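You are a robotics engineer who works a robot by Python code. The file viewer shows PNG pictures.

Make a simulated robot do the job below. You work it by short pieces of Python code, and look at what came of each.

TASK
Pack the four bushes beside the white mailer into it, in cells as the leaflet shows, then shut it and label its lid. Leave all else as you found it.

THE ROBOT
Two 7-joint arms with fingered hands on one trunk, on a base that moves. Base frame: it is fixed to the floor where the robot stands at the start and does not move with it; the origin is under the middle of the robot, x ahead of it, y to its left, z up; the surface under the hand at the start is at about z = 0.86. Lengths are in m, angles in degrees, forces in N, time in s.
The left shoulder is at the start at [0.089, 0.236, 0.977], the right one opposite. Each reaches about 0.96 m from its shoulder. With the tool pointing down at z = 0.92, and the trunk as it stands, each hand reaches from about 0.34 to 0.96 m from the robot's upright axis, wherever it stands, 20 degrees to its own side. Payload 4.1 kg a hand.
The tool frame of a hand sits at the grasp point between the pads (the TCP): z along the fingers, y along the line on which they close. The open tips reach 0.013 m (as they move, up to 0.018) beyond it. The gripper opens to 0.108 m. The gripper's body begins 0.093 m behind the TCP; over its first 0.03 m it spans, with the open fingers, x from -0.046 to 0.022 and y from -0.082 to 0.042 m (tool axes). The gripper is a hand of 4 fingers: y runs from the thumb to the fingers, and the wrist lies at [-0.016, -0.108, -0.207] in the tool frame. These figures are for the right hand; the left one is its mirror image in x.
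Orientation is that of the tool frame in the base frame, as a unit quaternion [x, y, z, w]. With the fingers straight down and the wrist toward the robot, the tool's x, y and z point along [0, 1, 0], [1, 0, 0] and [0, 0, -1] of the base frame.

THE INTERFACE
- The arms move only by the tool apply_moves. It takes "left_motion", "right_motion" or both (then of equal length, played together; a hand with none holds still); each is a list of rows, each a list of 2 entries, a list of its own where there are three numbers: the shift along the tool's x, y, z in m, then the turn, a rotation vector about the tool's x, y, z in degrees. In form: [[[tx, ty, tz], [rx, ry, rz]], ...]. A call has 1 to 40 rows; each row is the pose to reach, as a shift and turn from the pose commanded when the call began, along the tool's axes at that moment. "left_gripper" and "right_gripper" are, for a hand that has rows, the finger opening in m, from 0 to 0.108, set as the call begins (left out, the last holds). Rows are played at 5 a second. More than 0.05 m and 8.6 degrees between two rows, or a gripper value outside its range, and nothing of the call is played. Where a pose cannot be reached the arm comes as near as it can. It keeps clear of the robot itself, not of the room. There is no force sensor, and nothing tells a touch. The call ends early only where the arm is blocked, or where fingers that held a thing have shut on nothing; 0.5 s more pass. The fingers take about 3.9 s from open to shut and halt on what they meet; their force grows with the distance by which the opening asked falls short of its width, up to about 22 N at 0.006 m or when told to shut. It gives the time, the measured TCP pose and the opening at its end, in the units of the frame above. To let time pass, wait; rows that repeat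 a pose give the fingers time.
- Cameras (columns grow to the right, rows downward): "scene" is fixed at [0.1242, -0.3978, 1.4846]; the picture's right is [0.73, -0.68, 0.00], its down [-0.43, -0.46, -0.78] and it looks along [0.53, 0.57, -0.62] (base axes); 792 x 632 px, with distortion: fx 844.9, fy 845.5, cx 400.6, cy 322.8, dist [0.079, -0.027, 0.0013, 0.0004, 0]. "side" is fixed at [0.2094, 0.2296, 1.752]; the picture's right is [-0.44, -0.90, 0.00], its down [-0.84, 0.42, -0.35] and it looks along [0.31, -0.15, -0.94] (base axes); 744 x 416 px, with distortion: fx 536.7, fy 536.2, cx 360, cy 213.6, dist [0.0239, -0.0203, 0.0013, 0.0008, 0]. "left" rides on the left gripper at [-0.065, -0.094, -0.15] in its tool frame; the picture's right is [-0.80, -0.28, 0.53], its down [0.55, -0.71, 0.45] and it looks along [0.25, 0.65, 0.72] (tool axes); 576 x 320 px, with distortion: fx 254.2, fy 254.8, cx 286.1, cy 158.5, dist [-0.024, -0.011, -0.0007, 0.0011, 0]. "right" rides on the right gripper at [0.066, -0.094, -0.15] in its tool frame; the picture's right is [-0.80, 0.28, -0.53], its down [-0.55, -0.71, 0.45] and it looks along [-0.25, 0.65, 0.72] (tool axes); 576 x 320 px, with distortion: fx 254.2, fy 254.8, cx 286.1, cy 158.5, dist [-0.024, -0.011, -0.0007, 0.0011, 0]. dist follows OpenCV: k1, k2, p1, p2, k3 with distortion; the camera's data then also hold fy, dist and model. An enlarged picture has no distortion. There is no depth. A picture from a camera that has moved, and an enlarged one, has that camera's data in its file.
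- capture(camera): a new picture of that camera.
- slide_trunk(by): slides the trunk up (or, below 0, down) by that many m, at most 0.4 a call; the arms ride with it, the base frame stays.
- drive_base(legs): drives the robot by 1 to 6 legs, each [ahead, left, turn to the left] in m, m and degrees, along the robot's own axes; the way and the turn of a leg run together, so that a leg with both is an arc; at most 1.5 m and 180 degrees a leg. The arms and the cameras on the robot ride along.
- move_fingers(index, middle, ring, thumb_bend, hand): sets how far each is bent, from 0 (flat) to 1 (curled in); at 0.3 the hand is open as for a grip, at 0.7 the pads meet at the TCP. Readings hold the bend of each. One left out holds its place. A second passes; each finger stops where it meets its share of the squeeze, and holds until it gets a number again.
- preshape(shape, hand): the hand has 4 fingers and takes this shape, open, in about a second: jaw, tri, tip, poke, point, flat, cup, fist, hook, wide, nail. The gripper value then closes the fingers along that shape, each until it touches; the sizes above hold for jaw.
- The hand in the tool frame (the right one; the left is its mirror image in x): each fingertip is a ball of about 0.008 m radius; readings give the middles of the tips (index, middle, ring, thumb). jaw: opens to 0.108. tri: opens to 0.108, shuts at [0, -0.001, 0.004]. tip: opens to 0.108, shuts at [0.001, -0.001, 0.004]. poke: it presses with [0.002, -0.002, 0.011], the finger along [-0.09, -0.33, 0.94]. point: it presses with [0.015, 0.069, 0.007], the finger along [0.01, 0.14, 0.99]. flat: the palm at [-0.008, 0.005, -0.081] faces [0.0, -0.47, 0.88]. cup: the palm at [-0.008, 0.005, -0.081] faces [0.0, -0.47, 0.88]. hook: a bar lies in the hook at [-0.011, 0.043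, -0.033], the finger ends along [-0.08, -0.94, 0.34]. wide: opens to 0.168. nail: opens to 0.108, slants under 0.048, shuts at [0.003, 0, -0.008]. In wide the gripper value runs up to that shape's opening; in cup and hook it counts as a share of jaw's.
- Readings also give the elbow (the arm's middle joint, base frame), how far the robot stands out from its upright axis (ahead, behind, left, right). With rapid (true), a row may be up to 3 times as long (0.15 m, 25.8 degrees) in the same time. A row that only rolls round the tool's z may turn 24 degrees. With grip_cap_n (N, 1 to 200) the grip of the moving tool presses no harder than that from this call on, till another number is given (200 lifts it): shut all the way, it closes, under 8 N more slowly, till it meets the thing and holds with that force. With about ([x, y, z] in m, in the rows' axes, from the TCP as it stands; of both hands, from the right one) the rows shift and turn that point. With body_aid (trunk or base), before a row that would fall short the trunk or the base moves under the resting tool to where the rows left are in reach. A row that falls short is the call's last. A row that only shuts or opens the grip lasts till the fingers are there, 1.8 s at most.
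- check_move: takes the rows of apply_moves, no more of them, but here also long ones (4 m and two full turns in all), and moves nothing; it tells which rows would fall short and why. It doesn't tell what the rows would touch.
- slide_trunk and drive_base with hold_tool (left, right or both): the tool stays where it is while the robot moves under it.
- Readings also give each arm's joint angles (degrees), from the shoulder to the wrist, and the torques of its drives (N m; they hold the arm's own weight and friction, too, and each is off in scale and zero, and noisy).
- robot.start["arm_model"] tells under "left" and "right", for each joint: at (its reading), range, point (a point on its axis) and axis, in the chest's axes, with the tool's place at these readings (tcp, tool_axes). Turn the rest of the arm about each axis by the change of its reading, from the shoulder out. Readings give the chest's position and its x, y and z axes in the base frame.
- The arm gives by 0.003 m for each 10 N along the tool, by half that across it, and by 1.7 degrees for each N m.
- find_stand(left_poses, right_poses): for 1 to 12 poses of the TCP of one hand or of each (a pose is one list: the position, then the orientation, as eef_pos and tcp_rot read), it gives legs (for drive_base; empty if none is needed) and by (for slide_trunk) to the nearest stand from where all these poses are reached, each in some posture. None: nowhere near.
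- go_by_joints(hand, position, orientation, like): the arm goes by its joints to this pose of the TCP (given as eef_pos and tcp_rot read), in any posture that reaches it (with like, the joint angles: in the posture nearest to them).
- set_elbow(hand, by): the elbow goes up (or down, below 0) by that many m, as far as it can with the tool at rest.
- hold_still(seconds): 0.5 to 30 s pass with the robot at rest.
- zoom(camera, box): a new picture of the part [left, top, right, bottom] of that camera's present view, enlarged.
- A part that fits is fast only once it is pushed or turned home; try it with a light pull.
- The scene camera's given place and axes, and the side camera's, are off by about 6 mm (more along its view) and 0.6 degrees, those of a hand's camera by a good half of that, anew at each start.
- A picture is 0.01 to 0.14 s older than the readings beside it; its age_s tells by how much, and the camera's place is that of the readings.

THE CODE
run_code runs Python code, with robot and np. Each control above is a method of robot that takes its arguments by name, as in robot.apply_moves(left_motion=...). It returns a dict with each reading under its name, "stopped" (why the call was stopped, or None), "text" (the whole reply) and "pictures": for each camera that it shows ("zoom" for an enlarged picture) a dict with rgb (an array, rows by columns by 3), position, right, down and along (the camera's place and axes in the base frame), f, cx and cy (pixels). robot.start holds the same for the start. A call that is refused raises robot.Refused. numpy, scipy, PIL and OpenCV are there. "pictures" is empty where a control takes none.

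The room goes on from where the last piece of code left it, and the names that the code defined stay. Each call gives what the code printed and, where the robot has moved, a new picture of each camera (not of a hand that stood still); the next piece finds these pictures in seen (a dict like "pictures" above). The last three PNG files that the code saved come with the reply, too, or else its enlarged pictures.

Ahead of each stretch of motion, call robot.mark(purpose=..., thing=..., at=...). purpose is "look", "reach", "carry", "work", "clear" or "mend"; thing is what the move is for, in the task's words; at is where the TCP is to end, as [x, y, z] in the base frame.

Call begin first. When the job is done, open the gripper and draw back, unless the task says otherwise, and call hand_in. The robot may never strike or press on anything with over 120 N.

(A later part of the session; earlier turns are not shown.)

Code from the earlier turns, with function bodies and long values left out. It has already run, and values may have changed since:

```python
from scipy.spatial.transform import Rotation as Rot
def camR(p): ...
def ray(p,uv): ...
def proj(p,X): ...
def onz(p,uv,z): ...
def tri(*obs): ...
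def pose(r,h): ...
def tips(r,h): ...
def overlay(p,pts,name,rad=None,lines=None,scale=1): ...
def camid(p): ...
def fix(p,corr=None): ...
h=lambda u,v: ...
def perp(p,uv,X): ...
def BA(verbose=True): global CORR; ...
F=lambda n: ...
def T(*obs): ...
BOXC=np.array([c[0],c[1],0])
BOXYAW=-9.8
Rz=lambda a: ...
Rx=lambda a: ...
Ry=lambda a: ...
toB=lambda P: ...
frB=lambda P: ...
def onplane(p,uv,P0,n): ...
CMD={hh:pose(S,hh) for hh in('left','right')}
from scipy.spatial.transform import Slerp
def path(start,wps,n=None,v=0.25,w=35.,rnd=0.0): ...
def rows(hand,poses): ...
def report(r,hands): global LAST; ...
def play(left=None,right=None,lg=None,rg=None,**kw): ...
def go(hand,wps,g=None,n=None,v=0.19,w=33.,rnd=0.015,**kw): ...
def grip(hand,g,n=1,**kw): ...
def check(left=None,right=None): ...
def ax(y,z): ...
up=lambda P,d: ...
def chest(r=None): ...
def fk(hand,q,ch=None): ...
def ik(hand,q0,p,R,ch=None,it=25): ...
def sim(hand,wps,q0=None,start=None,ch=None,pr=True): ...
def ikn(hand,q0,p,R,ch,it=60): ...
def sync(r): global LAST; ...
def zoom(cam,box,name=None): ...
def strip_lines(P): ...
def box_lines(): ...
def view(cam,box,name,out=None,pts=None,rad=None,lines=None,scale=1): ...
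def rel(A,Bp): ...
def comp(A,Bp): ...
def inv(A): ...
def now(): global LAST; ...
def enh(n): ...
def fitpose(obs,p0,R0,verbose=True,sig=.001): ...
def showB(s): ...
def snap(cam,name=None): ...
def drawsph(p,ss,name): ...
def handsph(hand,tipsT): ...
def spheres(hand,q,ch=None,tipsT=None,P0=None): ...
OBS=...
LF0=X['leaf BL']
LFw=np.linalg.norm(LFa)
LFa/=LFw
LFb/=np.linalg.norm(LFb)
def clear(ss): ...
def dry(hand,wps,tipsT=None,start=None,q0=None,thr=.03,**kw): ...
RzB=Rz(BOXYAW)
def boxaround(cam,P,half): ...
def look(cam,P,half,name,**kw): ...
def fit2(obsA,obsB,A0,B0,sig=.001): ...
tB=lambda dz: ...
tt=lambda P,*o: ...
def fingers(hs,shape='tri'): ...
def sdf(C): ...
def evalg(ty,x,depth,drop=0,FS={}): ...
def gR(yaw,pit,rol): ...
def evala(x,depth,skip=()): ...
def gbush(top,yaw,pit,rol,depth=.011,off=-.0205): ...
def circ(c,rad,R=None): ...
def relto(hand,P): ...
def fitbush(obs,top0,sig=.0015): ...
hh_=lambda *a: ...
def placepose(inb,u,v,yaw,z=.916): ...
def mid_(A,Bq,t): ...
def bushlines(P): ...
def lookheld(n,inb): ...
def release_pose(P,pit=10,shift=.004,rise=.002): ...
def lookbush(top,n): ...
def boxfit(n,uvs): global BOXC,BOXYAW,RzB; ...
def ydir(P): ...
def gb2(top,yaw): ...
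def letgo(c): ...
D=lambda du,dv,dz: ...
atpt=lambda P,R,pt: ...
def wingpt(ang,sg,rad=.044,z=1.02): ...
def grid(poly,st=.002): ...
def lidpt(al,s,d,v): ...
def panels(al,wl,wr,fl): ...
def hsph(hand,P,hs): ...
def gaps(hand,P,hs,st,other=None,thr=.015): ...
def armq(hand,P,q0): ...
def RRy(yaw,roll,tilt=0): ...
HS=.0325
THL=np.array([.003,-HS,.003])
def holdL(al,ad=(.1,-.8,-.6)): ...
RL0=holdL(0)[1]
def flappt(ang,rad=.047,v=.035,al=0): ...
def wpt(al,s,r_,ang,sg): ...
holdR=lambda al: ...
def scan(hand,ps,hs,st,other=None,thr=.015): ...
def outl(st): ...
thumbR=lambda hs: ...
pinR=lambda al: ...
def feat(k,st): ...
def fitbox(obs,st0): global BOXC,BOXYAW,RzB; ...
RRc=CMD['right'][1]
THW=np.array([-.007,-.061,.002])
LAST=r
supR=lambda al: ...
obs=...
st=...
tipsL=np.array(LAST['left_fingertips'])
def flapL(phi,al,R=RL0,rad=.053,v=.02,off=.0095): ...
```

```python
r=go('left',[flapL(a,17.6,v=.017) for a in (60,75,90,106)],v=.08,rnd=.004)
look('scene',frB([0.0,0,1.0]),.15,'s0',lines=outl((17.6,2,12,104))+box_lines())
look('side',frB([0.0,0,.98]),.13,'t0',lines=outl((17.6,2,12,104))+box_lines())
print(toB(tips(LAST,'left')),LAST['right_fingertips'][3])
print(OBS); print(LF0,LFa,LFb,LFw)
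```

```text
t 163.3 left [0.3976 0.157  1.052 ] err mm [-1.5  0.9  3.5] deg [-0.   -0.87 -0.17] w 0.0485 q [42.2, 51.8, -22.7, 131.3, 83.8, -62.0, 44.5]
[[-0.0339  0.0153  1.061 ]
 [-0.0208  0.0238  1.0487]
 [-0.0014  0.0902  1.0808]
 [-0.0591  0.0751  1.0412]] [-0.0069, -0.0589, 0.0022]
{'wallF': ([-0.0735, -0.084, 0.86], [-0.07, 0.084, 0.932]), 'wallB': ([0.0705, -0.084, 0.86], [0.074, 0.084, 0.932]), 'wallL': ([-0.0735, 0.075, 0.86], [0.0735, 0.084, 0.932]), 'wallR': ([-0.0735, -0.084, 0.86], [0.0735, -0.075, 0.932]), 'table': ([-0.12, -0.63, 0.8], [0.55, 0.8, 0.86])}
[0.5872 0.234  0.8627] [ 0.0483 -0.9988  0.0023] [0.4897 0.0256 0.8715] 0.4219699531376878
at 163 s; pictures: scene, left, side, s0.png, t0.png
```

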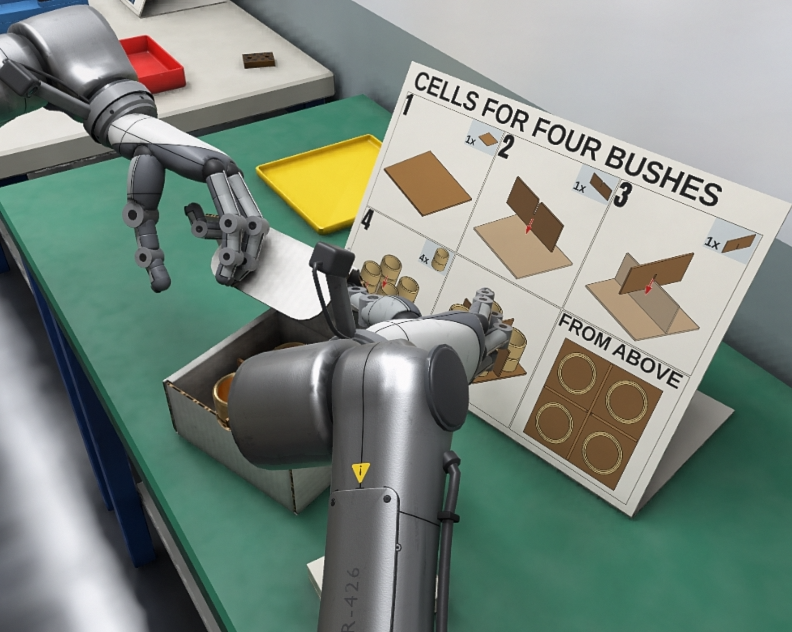

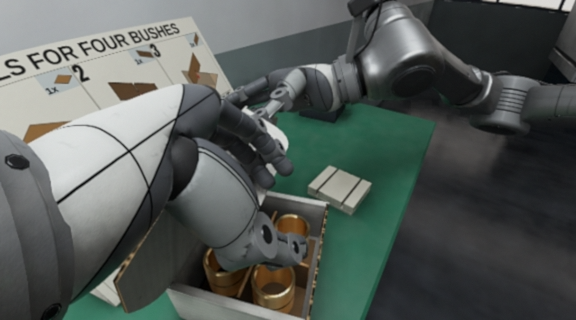

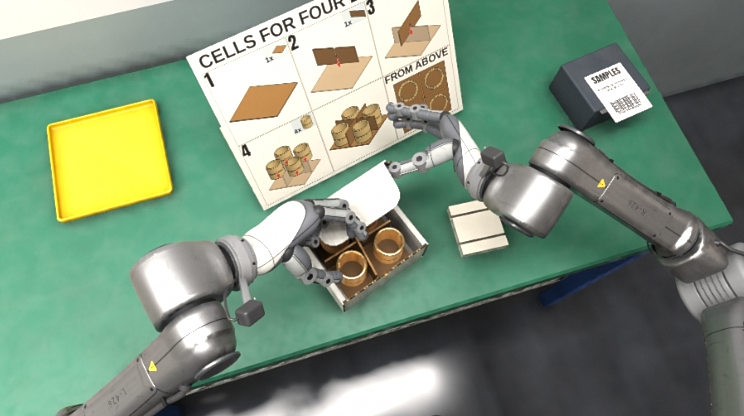

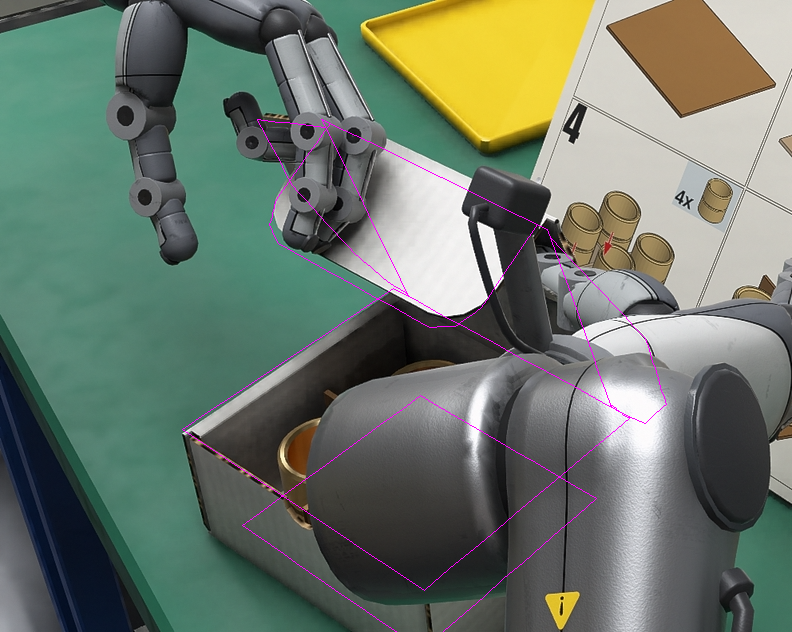

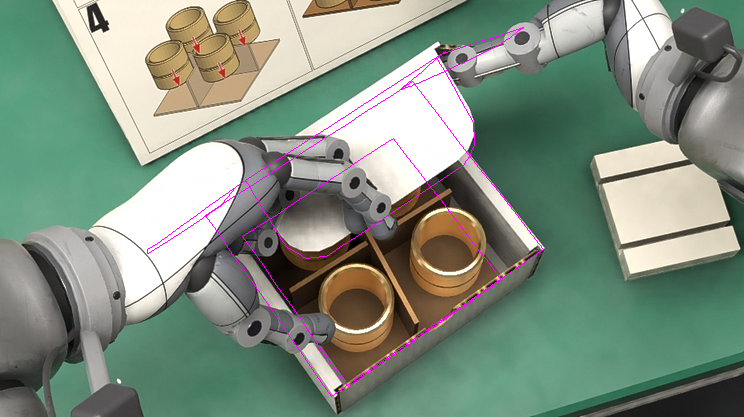

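```python
def fingersJ(hs):
    C,rr=fingers(hs);C=C.copy();C[30:45]=C[15:30]+np.c_[np.interp(np.arange(15),[0,10,14],[.0185,.0185,.024]),np.zeros(15),np.full(15,-.002)]
    C[45:50,0]+=.006;C[50:55,0]+=.004
    return C,rr
def hsph(hand,P,hs):
    C,rr=fingersJ(hs) if LAST[hand+'_shape']=='jaw' else fingers(hs)
    if hand=='right':C=C*[-1,1,1]
    return P[0]+P[1].apply(C),rr
def lidax(al):
    a=np.radians(al);return np.array([-np.sin(a),0,np.cos(a)]),np.array([-np.cos(a),0,-np.sin(a)])
def touch(R,tp,c,e,n,t,rad,tt,off=.0095,soft=.002):
    """hand pose such that nearest of tips tp stands off from the panel (origin c, normal n) at rad along e; first tip at tt along t"""
    tb=(RzB.inv()*R).apply(np.atleast_2d(tp));dn=tb@n;w=np.exp(-(dn-dn.min())/soft);w/=w.sum()
    return frB(c+e*(rad-w@(tb@e))+n*(off-dn.min())+t*(tt-tb[0]@t)),R
def onwing(R,tp,al,th,sg,rad,s,**kw):
    es,ed=lidax(al);t=np.radians(th);ev=np.array([0,sg,0.])
    return touch(R,tp,lidpt(al,0,0,sg*.0722),ev*np.cos(t)+ed*np.sin(t),ev*np.sin(t)-ed*np.cos(t),es,rad,s,**kw)
def onflap(R,tp,al,phi,rad,v,**kw):
    b=np.radians(al+phi)
    return touch(R,tp,lidpt(al,.141,0,0),np.array([-np.sin(b),0,np.cos(b)]),np.array([np.cos(b),0,np.sin(b)]),np.array([0,1.,0]),rad,v,**kw)
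def onlid(R,tp,al,s,v,**kw):
    es,ed=lidax(al);return touch(R,tp,lidpt(al,0,0,0),es,-ed,np.array([0,1.,0]),s,v,**kw)
FR3=np.array([[.0093,.061,.004],[-.0093,.0614,.004],[-.028,.062,0]]);FL2=np.array([[-.0085,.0335,.0045],[.0094,.0322,.0042]])
def holdL(al,ad=(0,-.8,-.6),vt=.0765,df=-.0135):
    t=lidpt(al,.098,.040,vt);f=lidpt(al,.110,df,.042);y=f-t;y/=np.linalg.norm(y);z=np.array(ad)-y*(y@ad)
    return atpt(t,RzB*ax(y,z),THL)
def lidco(P,al):
    es,ed=lidax(al);D=toB(P)-lidpt(al,0,0,0);return np.c_[D@es,D@ed,D[:,1]]
for al in (4,20,35,48):
    P=holdL(al);print(al,(RzB.inv()*P[1]).as_matrix().T.round(2).tolist(),lidco(P[0]+P[1].apply(FL2),al).round(4).tolist(),gaps('left',P,HS,(al,92,92,58)))
AL=4
RH=holdL(AL)[1]
sl=Slerp([0,1],Rot.concatenate([RL0,RH]))
wingL=lambda th,rad=.049,s=.085:onwing(sl(np.clip(th/90,0,1)),THL,AL,th,1,rad,s)
for th in(-20,0,20,45,70,80):
    print(th,wingL(th)[0].round(3),gaps('left',wingL(th),HS,(AL,max(th,2),12,58)))
wingR=lambda th,rad=.048,s=.107,al=AL:onwing(RRc,FR3,al,th,-1,rad,s)
print('sup',gaps('right',supR(AL),.061,(AL,2,12,58),thr=.04))
for th in(0,20,45,70,80):
    print(th,wingR(th)[0].round(3),gaps('right',wingR(th),.061,(AL,80,max(th,12),58)))
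holdR=lambda al,v=-.0765:atpt(lidpt(al,np.interp(al,[4,48],[.107,.111]),np.interp(al,[4,48],[.040,.032]),v),RRc,FR3[0])
for al in (4,20,35,48):
    P=holdR(al);print(al,gaps('right',P,.061,(al,92,92,58),other=hsph('left',holdL(al),HS),thr=.03))
flapR=lambda al,phi,rad=.045,v=-.02:onflap(RRc,THW,al,phi,rad,v)
for al,ph in((48,50),(48,58),(52,80),(58,100),(63,110),(67,106)):
    print(al,ph,gaps('right',flapR(al,ph),.061,(al,89,89,max(ph,58)),thr=.03))
sim('left',[wingL(-20),wingL(45),holdL(4),holdL(25),holdL(48)])
sim('right',[supR(AL),wingR(10),wingR(80),holdR(25),holdR(48),flapR(48,55),flapR(52,80),flapR(65,108)]);
```

```text
4 [[0.53, 0.51, -0.68], [0.81, -0.53, 0.24], [-0.24, -0.68, -0.7]] [[0.1174, -0.0085, 0.0345], [0.1046, -0.0162, 0.0445]] {'lid': (-1.9, 'idx0'), 'wL': (-5.3, 'thumb0'), 'flap': (8.0, 'idx6')}
20 [[0.69, 0.43, -0.58], [0.71, -0.53, 0.46], [-0.11, -0.73, -0.68]] [[0.1183, -0.0088, 0.0353], [0.1043, -0.0159, 0.0439]] {'lid': (-1.6, 'idx0'), 'wL': (-5.1, 'thumb0'), 'flap': (9.3, 'idx4')}
35 [[0.82, 0.34, -0.46], [0.57, -0.53, 0.63], [-0.03, -0.77, -0.63]] [[0.1192, -0.0092, 0.0362], [0.104, -0.0156, 0.0433]] {'lid': (-1.1, 'idx0'), 'wL': (-4.9, 'thumb0'), 'flap': (10.8, 'idx4')}
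48 [[0.91, 0.25, -0.33], [0.41, -0.53, 0.74], [0.01, -0.81, -0.59]] [[0.12, -0.0097, 0.0373], [0.1038, -0.0152, 0.0427]] {'lid': (-0.5, 'idx0'), 'wL': (-4.6, 'thumb0'), 'flap': (11.8, 'idx2')}
-20 [0.541 0.22  1.029] {}
0 [0.524 0.224 1.028] {'wL': (-0.5, 'thumb0')}
20 [0.509 0.223 1.027] {'lid': (14.3, 'idx0'), 'wL': (-2.4, 'thumb0')}
45 [0.493 0.216 1.027] {'lid': (0.4, 'idx0'), 'wL': (-2.3, 'thumb0')}
70 [0.482 0.201 1.026] {'lid': (-8.4, 'idx0'), 'wL': (-2.1, 'thumb0'), 'flap': (10.4, 'idx8')}
80 [0.481 0.194 1.026] {'lid': (-8.7, 'idx1'), 'wL': (-1.9, 'thumb0'), 'flap': (7.5, 'idx8')}
sup {'lid': (1.3, 'thumb0'), 'wR': (5.0, 'thumb2'), 'flap': (21.5, 'thumb5')}
0 [0.504 0.048 1.049] {'wR': (-6.2, 'ring6')}
20 [0.487 0.045 1.048] {'wR': (-9.1, 'ring4')}
45 [0.466 0.049 1.047] {'wR': (-3.8, 'ring3')}
70 [0.443 0.059 1.045] {'wR': (-1.6, 'ring0')}
80 [0.434 0.064 1.044] {'wR': (-0.1, 'mid0')}
4 {'wR': (-3.6, 'idx0')}
20 {'lid': (27.9, 'idx0'), 'wR': (-3.7, 'idx0')}
35 {'lid': (25.2, 'idx0'), 'wR': (-3.7, 'idx0'), 'wallR': (28.9, 'ring0')}
48 {'lid': (22.8, 'idx0'), 'wR': (-3.9, 'idx0'), 'flap': (19.9, 'thumb0'), 'wallF': (17.4, 'ring4'), 'wallR': (9.2, 'ring0')}
48 50 {'lid': (22.5, 'mid0'), 'wR': (22.3, 'mid0'), 'flap': (6.3, 'thumb0')}
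48 58 {'lid': (22.7, 'mid0'), 'wR': (22.2, 'mid0'), 'flap': (0.2, 'thumb0')}
52 80 {'lid': (21.8, 'idx0'), 'wR': (21.6, 'idx0'), 'flap': (-0.4, 'thumb0'), 'wallR': (18.1, 'ring0')}
58 100 {'lid': (24.1, 'idx0'), 'wR': (21.4, 'idx0'), 'flap': (-0.9, 'thumb0'), 'wallF': (29.5, 'thumb0'), 'wallR': (12.3, 'mid0')}
63 110 {'lid': (27.2, 'idx0'), 'wR': (21.2, 'idx0'), 'flap': (-1.1, 'thumb0'), 'wallF': (13.7, 'thumb0'), 'wallR': (11.9, 'idx0')}
67 106 {'lid': (29.4, 'thumb10'), 'wR': (21.1, 'idx0'), 'flap': (-1.1, 'thumb0'), 'wallF': (4.5, 'thumb0'), 'wallR': (11.3, 'idx0'), 'table': (26.1, 'ring0')}
left [0.541 0.22  1.029] [ 47.  50. -20. 101.  99. -68.  16.] err 0.0002 elbow [0.31 0.61 1.03] wrist [0.56 0.41 1.16]
left [0.493 0.216 1.027] [ 36.  54. -19. 120.  84. -56.  38.] err 0.0002 elbow [0.26 0.65 1.  ] wrist [0.47 0.42 1.14]
left [0.489 0.183 1.039] [ 35.  49. -22. 127.  61. -56.  60.] err 0.0001 elbow [0.26 0.63 0.97] wrist [0.43 0.38 1.15]
left [0.453 0.178 1.025] [ 25.  46. -22. 134.  47. -45.  49.] err 0.0002 elbow [0.21 0.63 0.92] wrist [0.38 0.39 1.1 ]
left [0.422 0.174 0.995] [ 17.  48. -27. 135.  47. -25.  28.] err 0.0002 elbow [0.17 0.66 0.91] wrist [0.36 0.4  1.03]
right [0.557 0.028 1.033] [  49.   42.  -31.  104. -140.   54.  -63.] err 0.0 elbow [ 0.14 -0.3   1.  ] wrist [ 0.36 -0.08  1.11]
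right [0.495 0.046 1.049] [  47.   43.  -29.  117. -143.   63.  -56.] err 0.0001 elbow [ 0.13 -0.31  0.99] wrist [ 0.3  -0.06  1.12]
right [0.434 0.064 1.044] [  44.   43.  -28.  129. -147.   70.  -50.] err 0.0001 elbow [ 0.11 -0.32  0.98] wrist [ 0.24 -0.04  1.12]
right [0.4   0.072 1.024] [  40.   43.  -29.  135. -150.   73.  -47.] err 0.0 elbow [ 0.09 -0.32  0.96] wrist [ 0.2  -0.03  1.1 ]
right [0.375 0.068 0.991] [  34.   44.  -31.  138. -155.   70.  -47.] err 0.0 elbow [ 0.06 -0.33  0.94] wrist [ 0.18 -0.04  1.06]
right [0.421 0.048 1.018] [  39.   46.  -29.  130. -148.   66.  -50.] err 0.0001 elbow [ 0.08 -0.33  0.97] wrist [ 0.22 -0.06  1.09]
right [0.421 0.048 0.988] [  36.   46.  -31.  130. -151.   63.  -50.] err 0.0 elbow [ 0.07 -0.33  0.95] wrist [ 0.22 -0.06  1.06]
right [0.429 0.049 0.94 ] [  32.   44.  -34.  126. -156.   57.  -51.] err 0.0001 elbow [ 0.05 -0.32  0.93] wrist [ 0.23 -0.05  1.01]
at 163 s; pictures: none, as the robot has not moved
```

```python
HS0,THL0=HS,THL.copy()
HS=.048;GL_OPEN=.080;THL=np.array([.005,-HS,.003]);FL2=np.array([[-.0088,HS,.0045],[.0094,HS,.0042]])
def holdL(al,ad=(-.3,-.55,-.78),vt=.0765,df=-.0155):
    st_,dt=np.interp(al,[4,48],[.092,.098]),np.interp(al,[4,48],[.044,.040]);sf=.108
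    t=lidpt(al,st_,dt,vt);f=lidpt(al,sf,df,vt-np.sqrt(4*HS**2-(sf-st_)**2-(dt-df)**2));y=f-t;y/=np.linalg.norm(y);z=np.array(ad)-y*(y@ad)
    return atpt(t,RzB*ax(y,z),THL)
for al in (4,20,35,48):
    P=holdL(al);print(al,(RzB.inv()*P[1]).as_matrix().T.round(2).tolist(),lidco(P[0]+P[1].apply(FL2),al).round(4).tolist(),gaps('left',P,HS,(al,92,92,58)))
RH=holdL(AL)[1]
sl=Slerp([0,1],Rot.concatenate([RL0,Rz(5)*RH]))
wingL=lambda th,rad=.049,s=.085:onwing(sl(np.clip((th+20)/90,0,1)),THL,AL,th,1,rad,s)
for th in(-20,0,20,45,70,80):
    print(th,wingL(th)[0].round(3),gaps('left',wingL(th),HS,(AL,max(th,2),12,58)))
RRw=lambda th:Rz(27*(1-np.clip((th-20)/55,0,1)))*RRc
wingR=lambda th,rad=.049,s=.107,al=AL:onwing(RRw(th),FR3,al,th,-1,rad,s)
for th in(0,12,20,45,70,80):
    print(th,wingR(th)[0].round(3),gaps('right',wingR(th),.061,(AL,80,max(th,12),58),thr=.03))
sim('left',[wingL(-20),wingL(45),holdL(4),holdL(25),holdL(48)])
sim('right',[supR(AL),wingR(10),wingR(45),wingR(80)]);
# left transit
c=CMD['left'];tb=lambda P:atpt(np.array(P),RL0,THL)
wl=[tb([-.066,.095,1.072]),tb([-.035,.135,1.086]),tb([.05,.142,1.078]),tb([.088,.128,1.05]),wingL(-16)]
pl=path(c,wl,rnd=.015);n=len(pl);print(n)
scan('left',pl[4:],HS,(12,2,12,58));scan('left',pl[6:],HS,(12,2,12,40));scan('left',pl[6:],HS,(4,2,12,58));scan('left',pl[6:],HS,(0,0,12,40))
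print([ (i,gaps('left',P,HS,(12,2,12,58)).get('flap')) for i,P in enumerate(pl[:7])])
```

```text
4 [[0.72, 0.41, -0.57], [0.61, -0.77, 0.21], [-0.35, -0.49, -0.8]] [[0.1153, -0.0056, -0.0035], [0.1044, -0.018, 0.0041]] {'lid': (-4.0, 'idx0'), 'wL': (-5.7, 'thumb0'), 'flap': (5.3, 'idx6')}
20 [[0.8, 0.3, -0.52], [0.52, -0.78, 0.34], [-0.3, -0.54, -0.78]] [[0.1176, -0.0068, -0.0037], [0.1039, -0.0174, 0.002]] {'lid': (-2.6, 'idx0'), 'wL': (-5.2, 'thumb0'), 'flap': (9.7, 'idx4')}
35 [[0.86, 0.19, -0.47], [0.41, -0.8, 0.44], [-0.29, -0.57, -0.77]] [[0.1194, -0.0084, -0.0036], [0.1036, -0.0166, 0.0001]] {'lid': (-0.8, 'idx0'), 'wL': (-4.8, 'thumb0'), 'flap': (12.3, 'idx2')}
48 [[0.91, 0.09, -0.41], [0.31, -0.81, 0.5], [-0.29, -0.58, -0.76]] [[0.1207, -0.0102, -0.0033], [0.1035, -0.0159, -0.0015]] {'lid': (1.2, 'idx0'), 'wL': (-4.4, 'thumb0'), 'flap': (12.8, 'idx0')}
-20 [0.55  0.207 1.033] {'wL': (14.0, 'thumb0')}
0 [0.534 0.212 1.032] {'wL': (-1.8, 'thumb0')}
20 [0.519 0.211 1.031] {'wL': (-3.9, 'thumb0')}
45 [0.502 0.202 1.03 ] {'wL': (-4.0, 'thumb0')}
70 [0.491 0.186 1.03 ] {'lid': (4.0, 'idx0'), 'wL': (-3.4, 'thumb0'), 'flap': (13.9, 'idx8')}
80 [0.488 0.178 1.029] {'lid': (0.2, 'idx0'), 'wL': (-3.0, 'thumb0'), 'flap': (10.2, 'idx8')}
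0 [0.49  0.026 1.049] {'wR': (3.5, 'ring6')}
12 [0.48  0.023 1.048] {'wR': (-4.7, 'ring3')}
20 [0.473 0.022 1.048] {'lid': (29.9, 'idx0'), 'wR': (-3.2, 'ring3')}
45 [0.455 0.035 1.046] {'lid': (28.4, 'idx0'), 'wR': (-1.5, 'ring0')}
70 [0.439 0.056 1.045] {'wR': (-1.2, 'ring0')}
80 [0.433 0.064 1.044] {'wR': (-0.1, 'mid0')}
left [0.55  0.207 1.033] [ 49.  49. -21.  99.  98. -68.  16.] err 0.0002 elbow [0.32 0.59 1.03] wrist [0.57 0.4  1.16]
left [0.502 0.202 1.03 ] [ 42.  53. -22. 117.  84. -60.  35.] err 0.0001 elbow [0.28 0.63 1.02] wrist [0.49 0.39 1.16]
left [0.489 0.162 1.036] [ 45.  50. -26. 118.  80. -61.  38.] err 0.0 elbow [0.3  0.6  1.01] wrist [0.48 0.35 1.17]
left [0.455 0.157 1.024] [ 38.  49. -24. 124.  79. -54.  29.] err 0.0001 elbow [0.27 0.62 0.98] wrist [0.45 0.36 1.14]
left [0.425 0.152 0.997] [ 33.  48. -23. 126.  85. -49.  11.] err 0.0001 elbow [0.25 0.62 0.96] wrist [0.43 0.37 1.09]
right [0.557 0.028 1.033] [  49.   42.  -31.  104. -140.   54.  -63.] err 0.0 elbow [ 0.14 -0.3   1.  ] wrist [ 0.36 -0.08  1.11]
right [0.482 0.023 1.048] [  47.   51.  -35.   98.  -91.   41. -109.] err 0.0001 elbow [ 0.1  -0.35  1.02] wrist [ 0.35 -0.16  1.12]
right [0.455 0.035 1.046] [  45.   54.  -33.  114. -120.   45.  -73.] err 0.0002 elbow [ 0.09 -0.36  1.03] wrist [ 0.29 -0.11  1.12]
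right [0.433 0.064 1.044] [  45.   45.  -30.  129. -147.   70.  -48.] err 0.0001 elbow [ 0.11 -0.32  0.99] wrist [ 0.24 -0.04  1.12]
8
left 4 {}
left 2 {}
left 2 {'wL': (11.0, 'thumb0', 0)}
left 2 {'wL': (2.3, 'thumb0', 0)}
[(0, (-7.7, 'mid8')), (1, (-8.1, 'mid0')), (2, (8.2, 'mid0')), (3, None), (4, None), (5, None), (6, None)]
at 163 s; pictures: none, as the robot has not moved
```

```python
_hl=holdL
holdL=lambda al,**k:_hl(al,df=np.interp(al,[4,48],[-.0205,-.0155]),**k)
wl=[tb([-.068,.088,1.074]),tb([-.035,.135,1.088]),tb([.06,.142,1.082]),tb([.092,.128,1.055]),wingL(-16)]
pl=path(CMD['left'],wl,n=13,rnd=.015)
pr=[CMD['right']]*4+path(CMD['right'],[supR(AL)],n=9)
robot.mark(purpose='reach',thing="mailer's left lid wing",at=[float(x) for x in wl[-1][0]])
r=play(left=pl,right=pr,lg=GL_OPEN)
S=(AL,2,12,58)
look('scene',frB([0.0,0,1.0]),.16,'s0',lines=outl(S)+box_lines())
look('side',frB([0.02,0,.98]),.14,'t0',lines=outl(S)+box_lines())
print(toB(tips(LAST,'left')),LAST['left_fingertips'],toB(tips(LAST,'right')),LAST['right_fingertips'][3])
```

```text
t 167.0 left [0.5466 0.2102 1.0347] err mm [-0.3  1.3  1.5] deg [ 0.11 -0.28 -0.08] w 0.0814 q [48.0, 49.4, -20.2, 101.2, 97.3, -67.9, 18.1]
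t 167.0 right [0.5569 0.0297 1.0324] err mm [ 0.4  2.  -0.7] deg [ 0.08 -0.04  0.1 ] w 0.108 q [49.0, 41.8, -31.0, 104.8, -140.4, 54.3, -61.8]
[[0.1299 0.0346 1.047 ]
 [0.1437 0.0402 1.0362]
 [0.1536 0.121  1.0634]
 [0.0899 0.1174 1.021 ]] [[-0.0096, 0.0473, 0.0031], [0.0088, 0.048, 0.0028], [0.026, -0.0082, -0.0597], [0.0046, -0.0472, 0.0026]] [[ 0.1432 -0.1411  1.0246]
 [ 0.1364 -0.1423  1.0073]
 [ 0.127  -0.1462  0.991 ]
 [ 0.0542 -0.0582  1.0407]] [-0.0069, -0.0608, 0.0022]
at 167 s; pictures: scene, right, left, side, s0.png, t0.png
```

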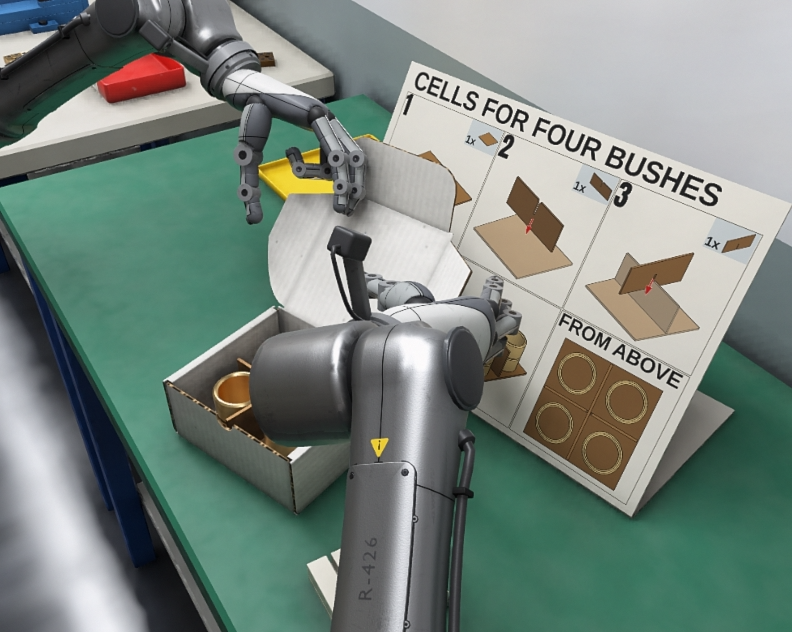

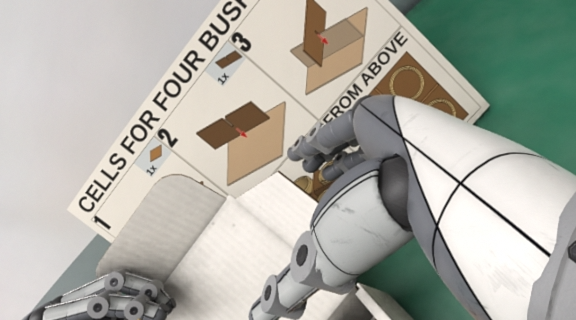

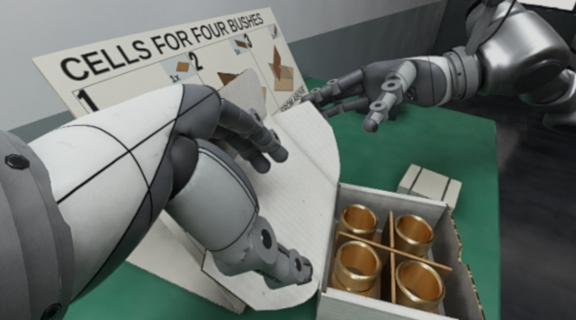

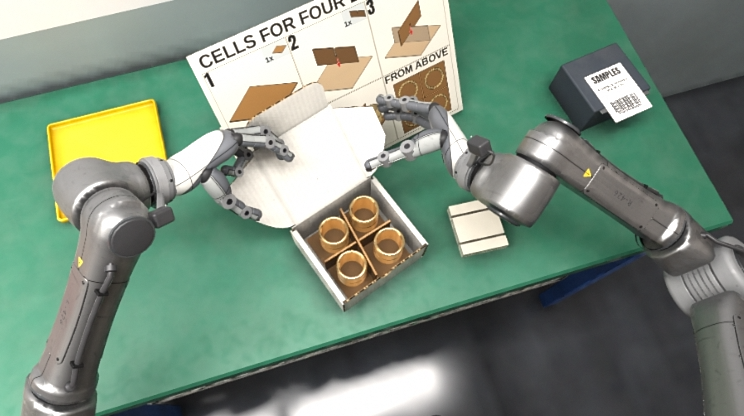

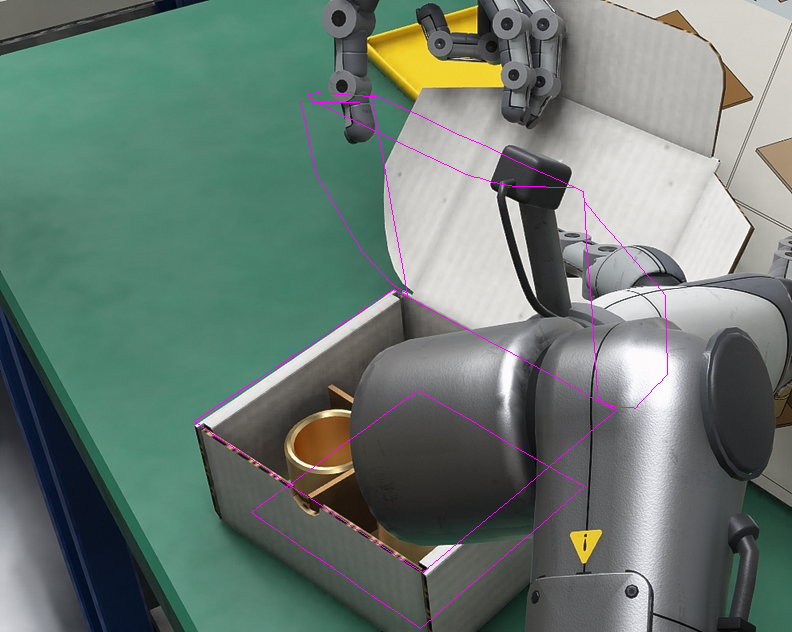

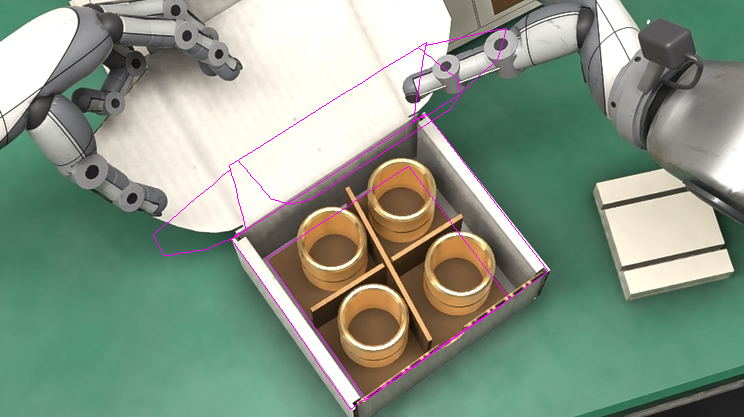

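```python
look('scene',frB([0.14,0,1.02]),.14,'s1',scale=2)
look('side',frB([0.14,0,1.0]),.14,'t1',scale=2)
p=snap('right','r1');overlay(fix(p),None,'r1',None,None,2)
```

```text
at 167 s; pictures: s1.png, t1.png, r1.png
```

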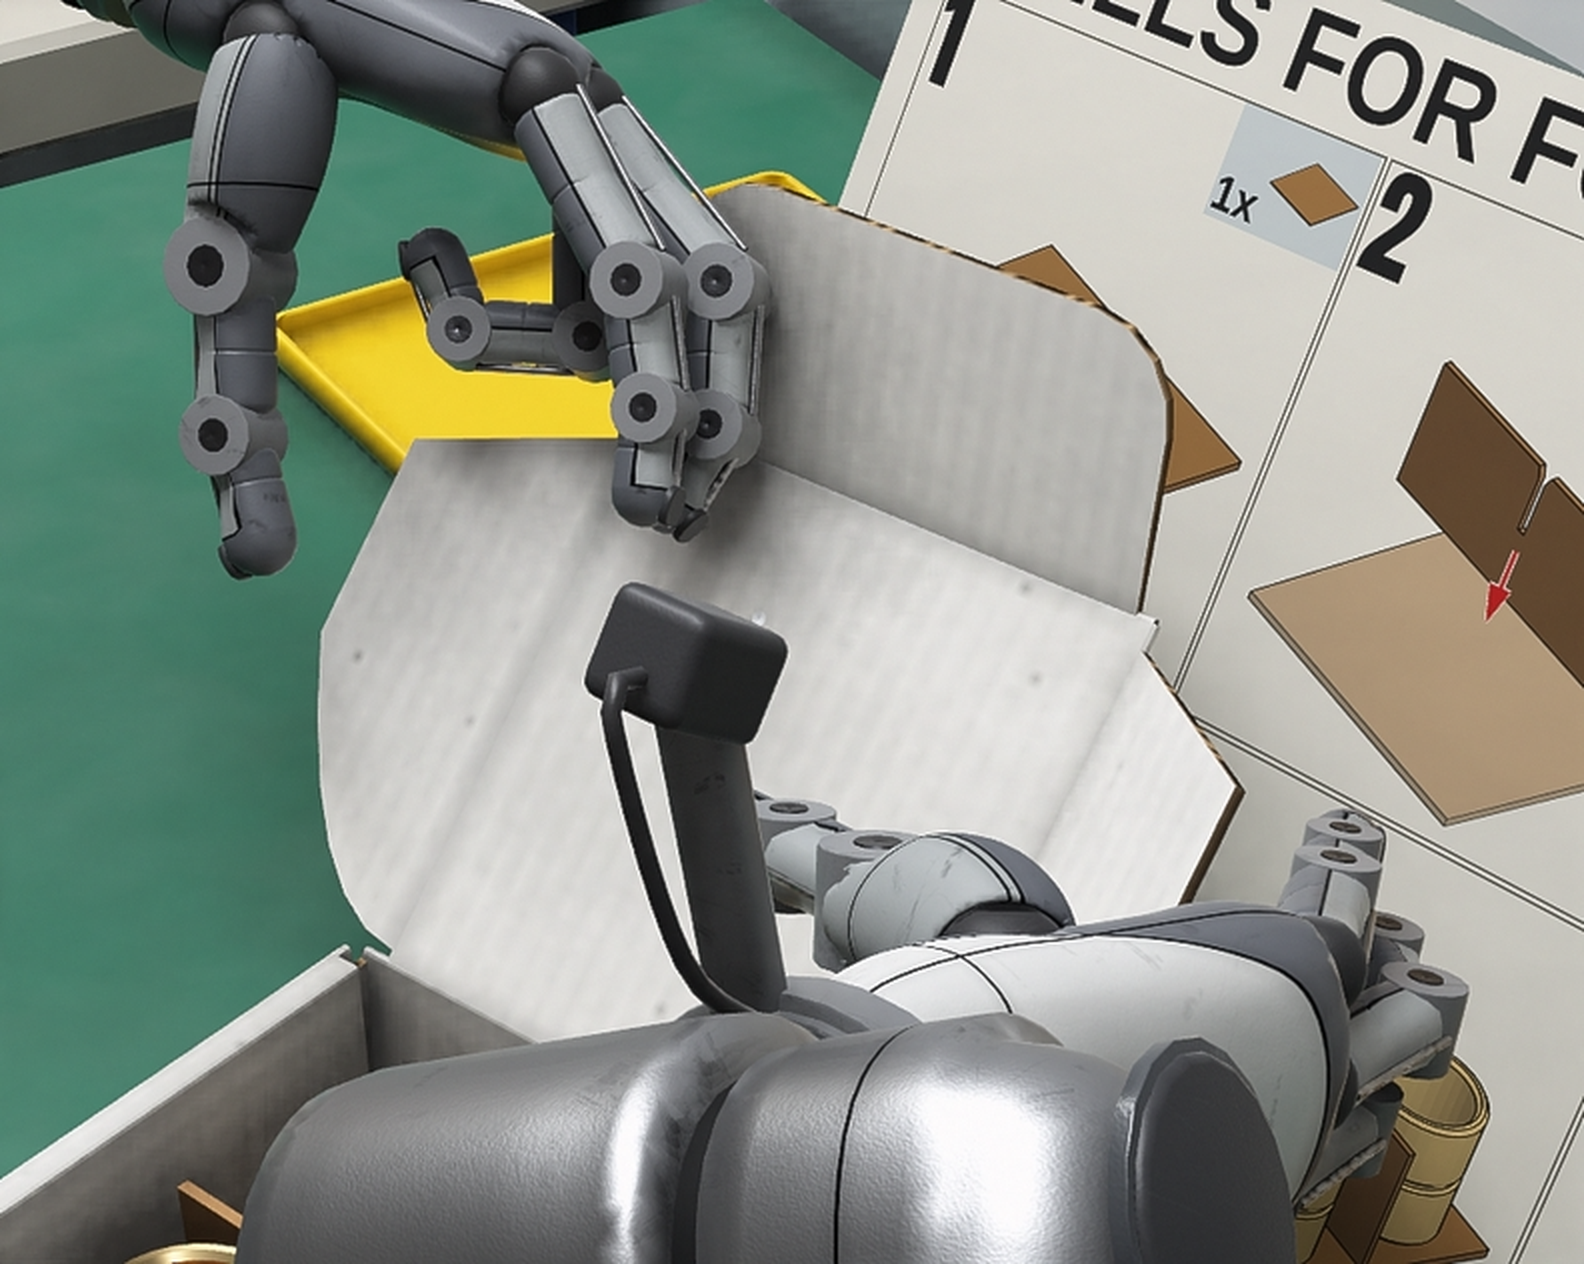

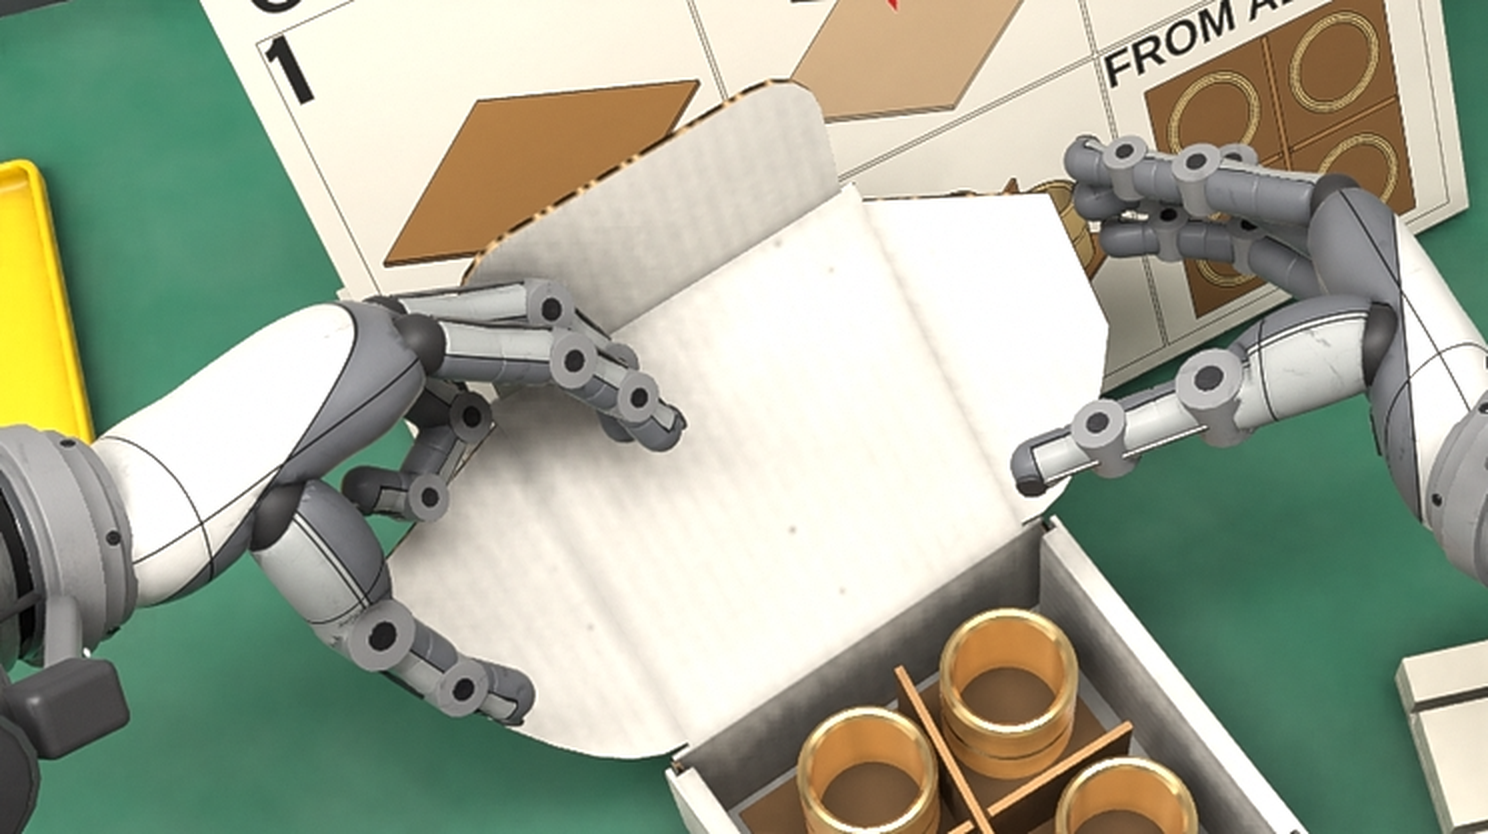

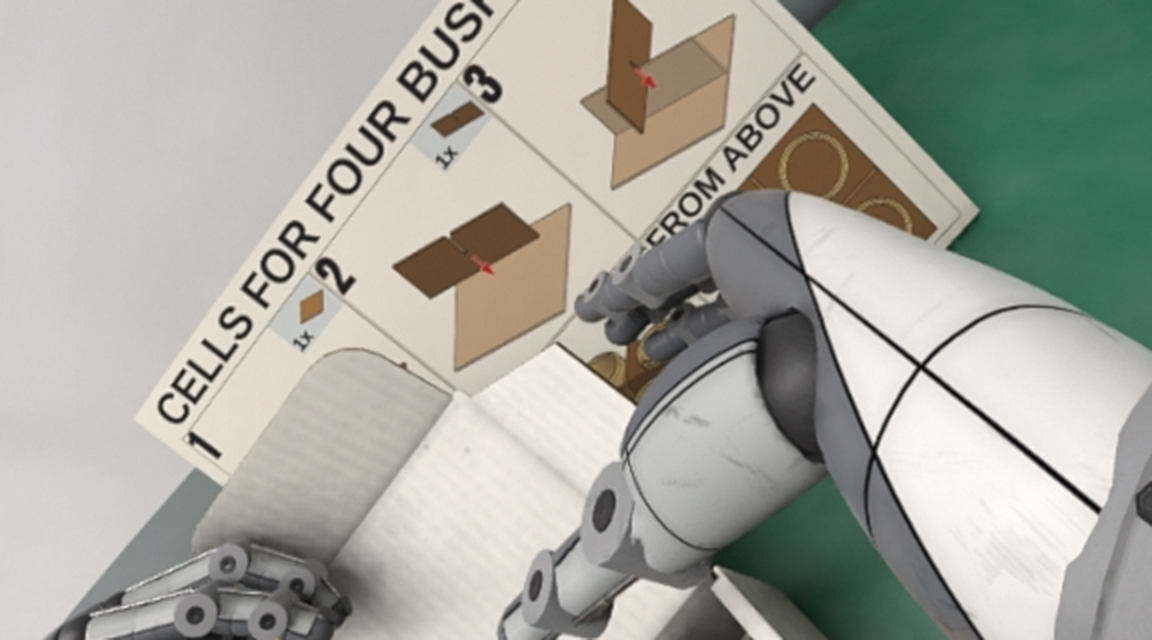

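```python
obs=[('t1',h(853,184),'TR'),('t1',h(1050,194),'wRt'),('t1',h(1108,328),'wRb'),('t1',h(775,79),'fR'),('t1',h(490,246),'fL'),('t1',h(666,760),'BL'),('t1',h(1055,517),'BR'),
     ('s1',h(1158,622),'TR'),('s1',h(1243,790),'wRt'),('s1',h(414,440),'wLt'),('s1',h(322,634),'wLb'),('s1',h(1105,308),'fR'),('s1',h(346,946),'BL'),('t0',(548,269),'FR'),('s0',(195,421),'FL')]
st=fitbox(obs,np.array([-45,0,10,40.]))
print(gaps('left',pose(LAST,'left'),HS,tuple(st),thr=.03));print(gaps('right',pose(LAST,'right'),.061,tuple(st),thr=.04))
pn=panels(*st)
for k,v in pn.items(): print(k,clear([(p,.0015) for p in frB(v)])['leaflet'])
lf=[np.array([LF0,LF0+LFa*LFw,LF0+LFa*LFw+LFb*.325,LF0+LFb*.325])]
p=snap('scene','s2');overlay(fix(p),None,'s2',None,lf+outl(st),1)
from PIL import Image
Image.fromarray(robot.start['pictures']['scene']['rgb']).save('st.png')
```

```text
box [0.4487 0.116  0.    ] 8.82 lid,wL,wR,flap [-44.9  -0.1  31.4  32.7] res [1.3 1.1 1.8 4.2 1.5 3.  1.3 1.2 0.9 0.5 1.  2.3 1.5 0.9 1.6]
{'lid': (14.2, 'mid0'), 'wL': (18.6, 'ring9'), 'flap': (8.5, 'mid11')}
{'wR': (13.9, 'idx1')}
lid (np.float64(0.05103587656476544), np.int64(5184))
wL (np.float64(0.0660321707071462), np.int64(1528))
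wR (np.float64(0.05259809978965808), np.int64(1528))
flap (np.float64(0.05159407939336013), np.int64(0))
at 167 s; pictures: s2.png, st.png
```

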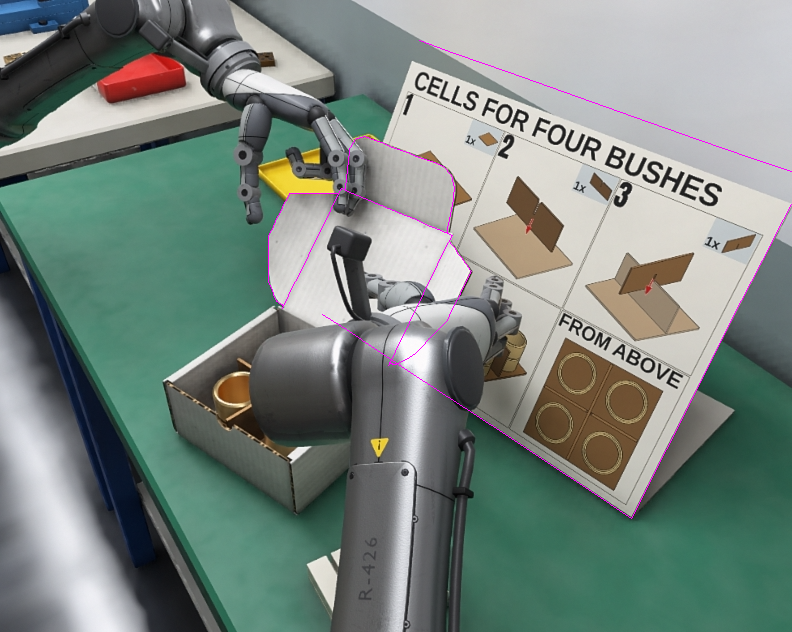

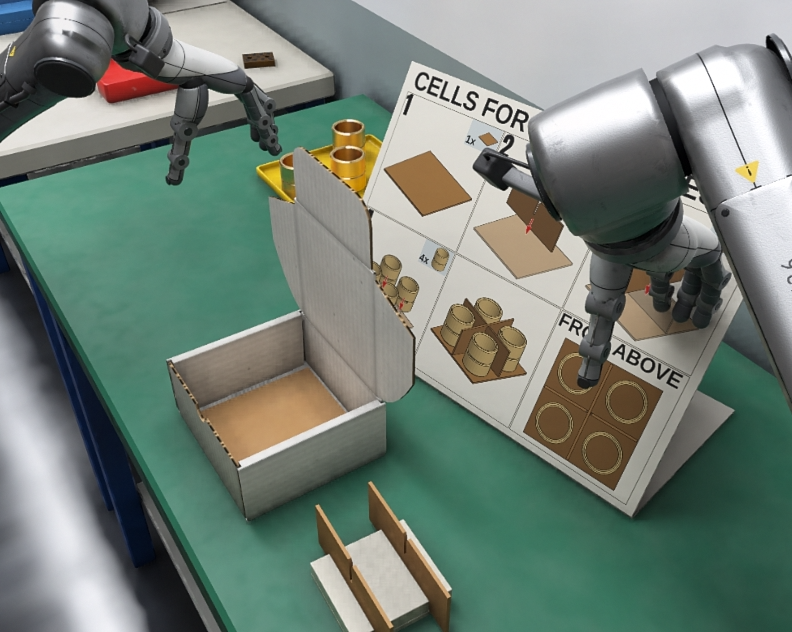

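```python
Pq=frB(flappt(st[3],.04,.06,st[0]))
look('right',Pq,.06,'a0');look('left',Pq,.06,'a1');look('side',Pq,.05,'a2')
```

```text
at 167 s; pictures: a0.png, a1.png, a2.png
```

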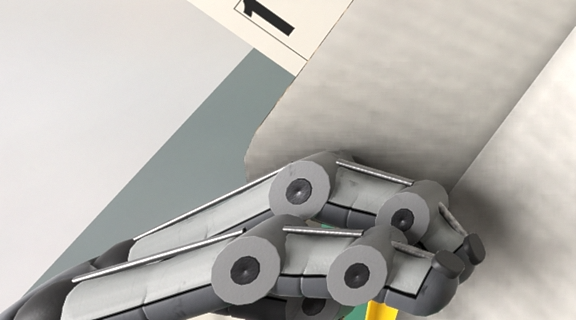

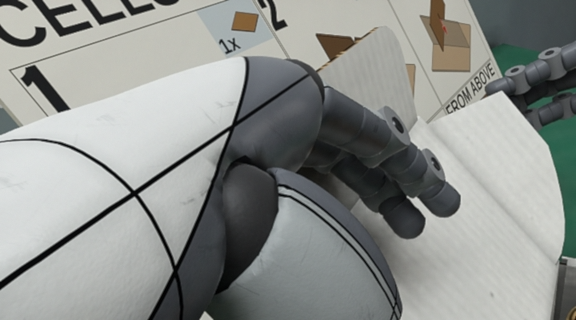

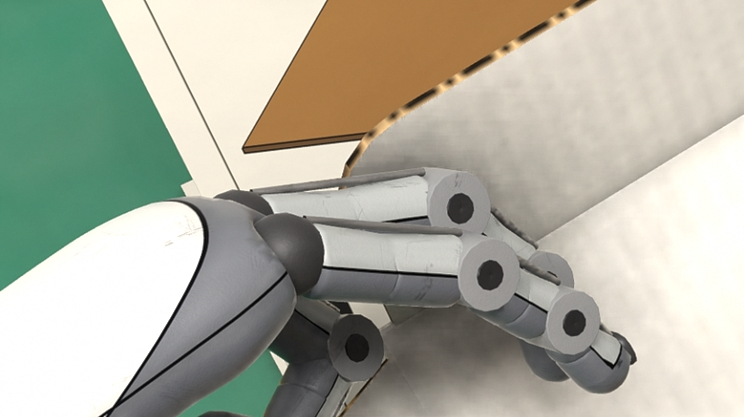

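```python
wl=[tb([.072,.135,1.062]),tb([.072,.182,1.072])]
scan('left',path(CMD['left'],wl,n=40,rnd=.01),HS,tuple(st))
print([gaps('left',wl[-1],HS,(a,0,31,33),thr=.03) for a in(-45,-30,-15,0)])
robot.mark(purpose='mend',thing="mailer's lid",at=[float(x) for x in wl[-1][0]])
r=go('left',wl,v=.1,rnd=.01)
look('scene',frB([0.08,0,1.02]),.14,'s1',scale=2)
look('side',frB([0.08,0,1.0]),.14,'t1',scale=2)
```

```text
left 40 {'lid': (13.1, 'mid0', 0), 'flap': (7.6, 'mid11', 0)}
[{}, {}, {'lid': (29.3, 'idx0'), 'wL': (28.4, 'mid0'), 'flap': (23.7, 'idx0')}, {}]
t 168.9 left [0.5203 0.2719 1.0885] err mm [-0.5  1.1  2.2] deg [-0.21 -0.11 -0.  ] w 0.0811 q [45.9, 57.1, -12.4, 105.3, 105.8, -72.4, 19.2]
at 169 s; pictures: scene, left, side, s1.png, t1.png
```

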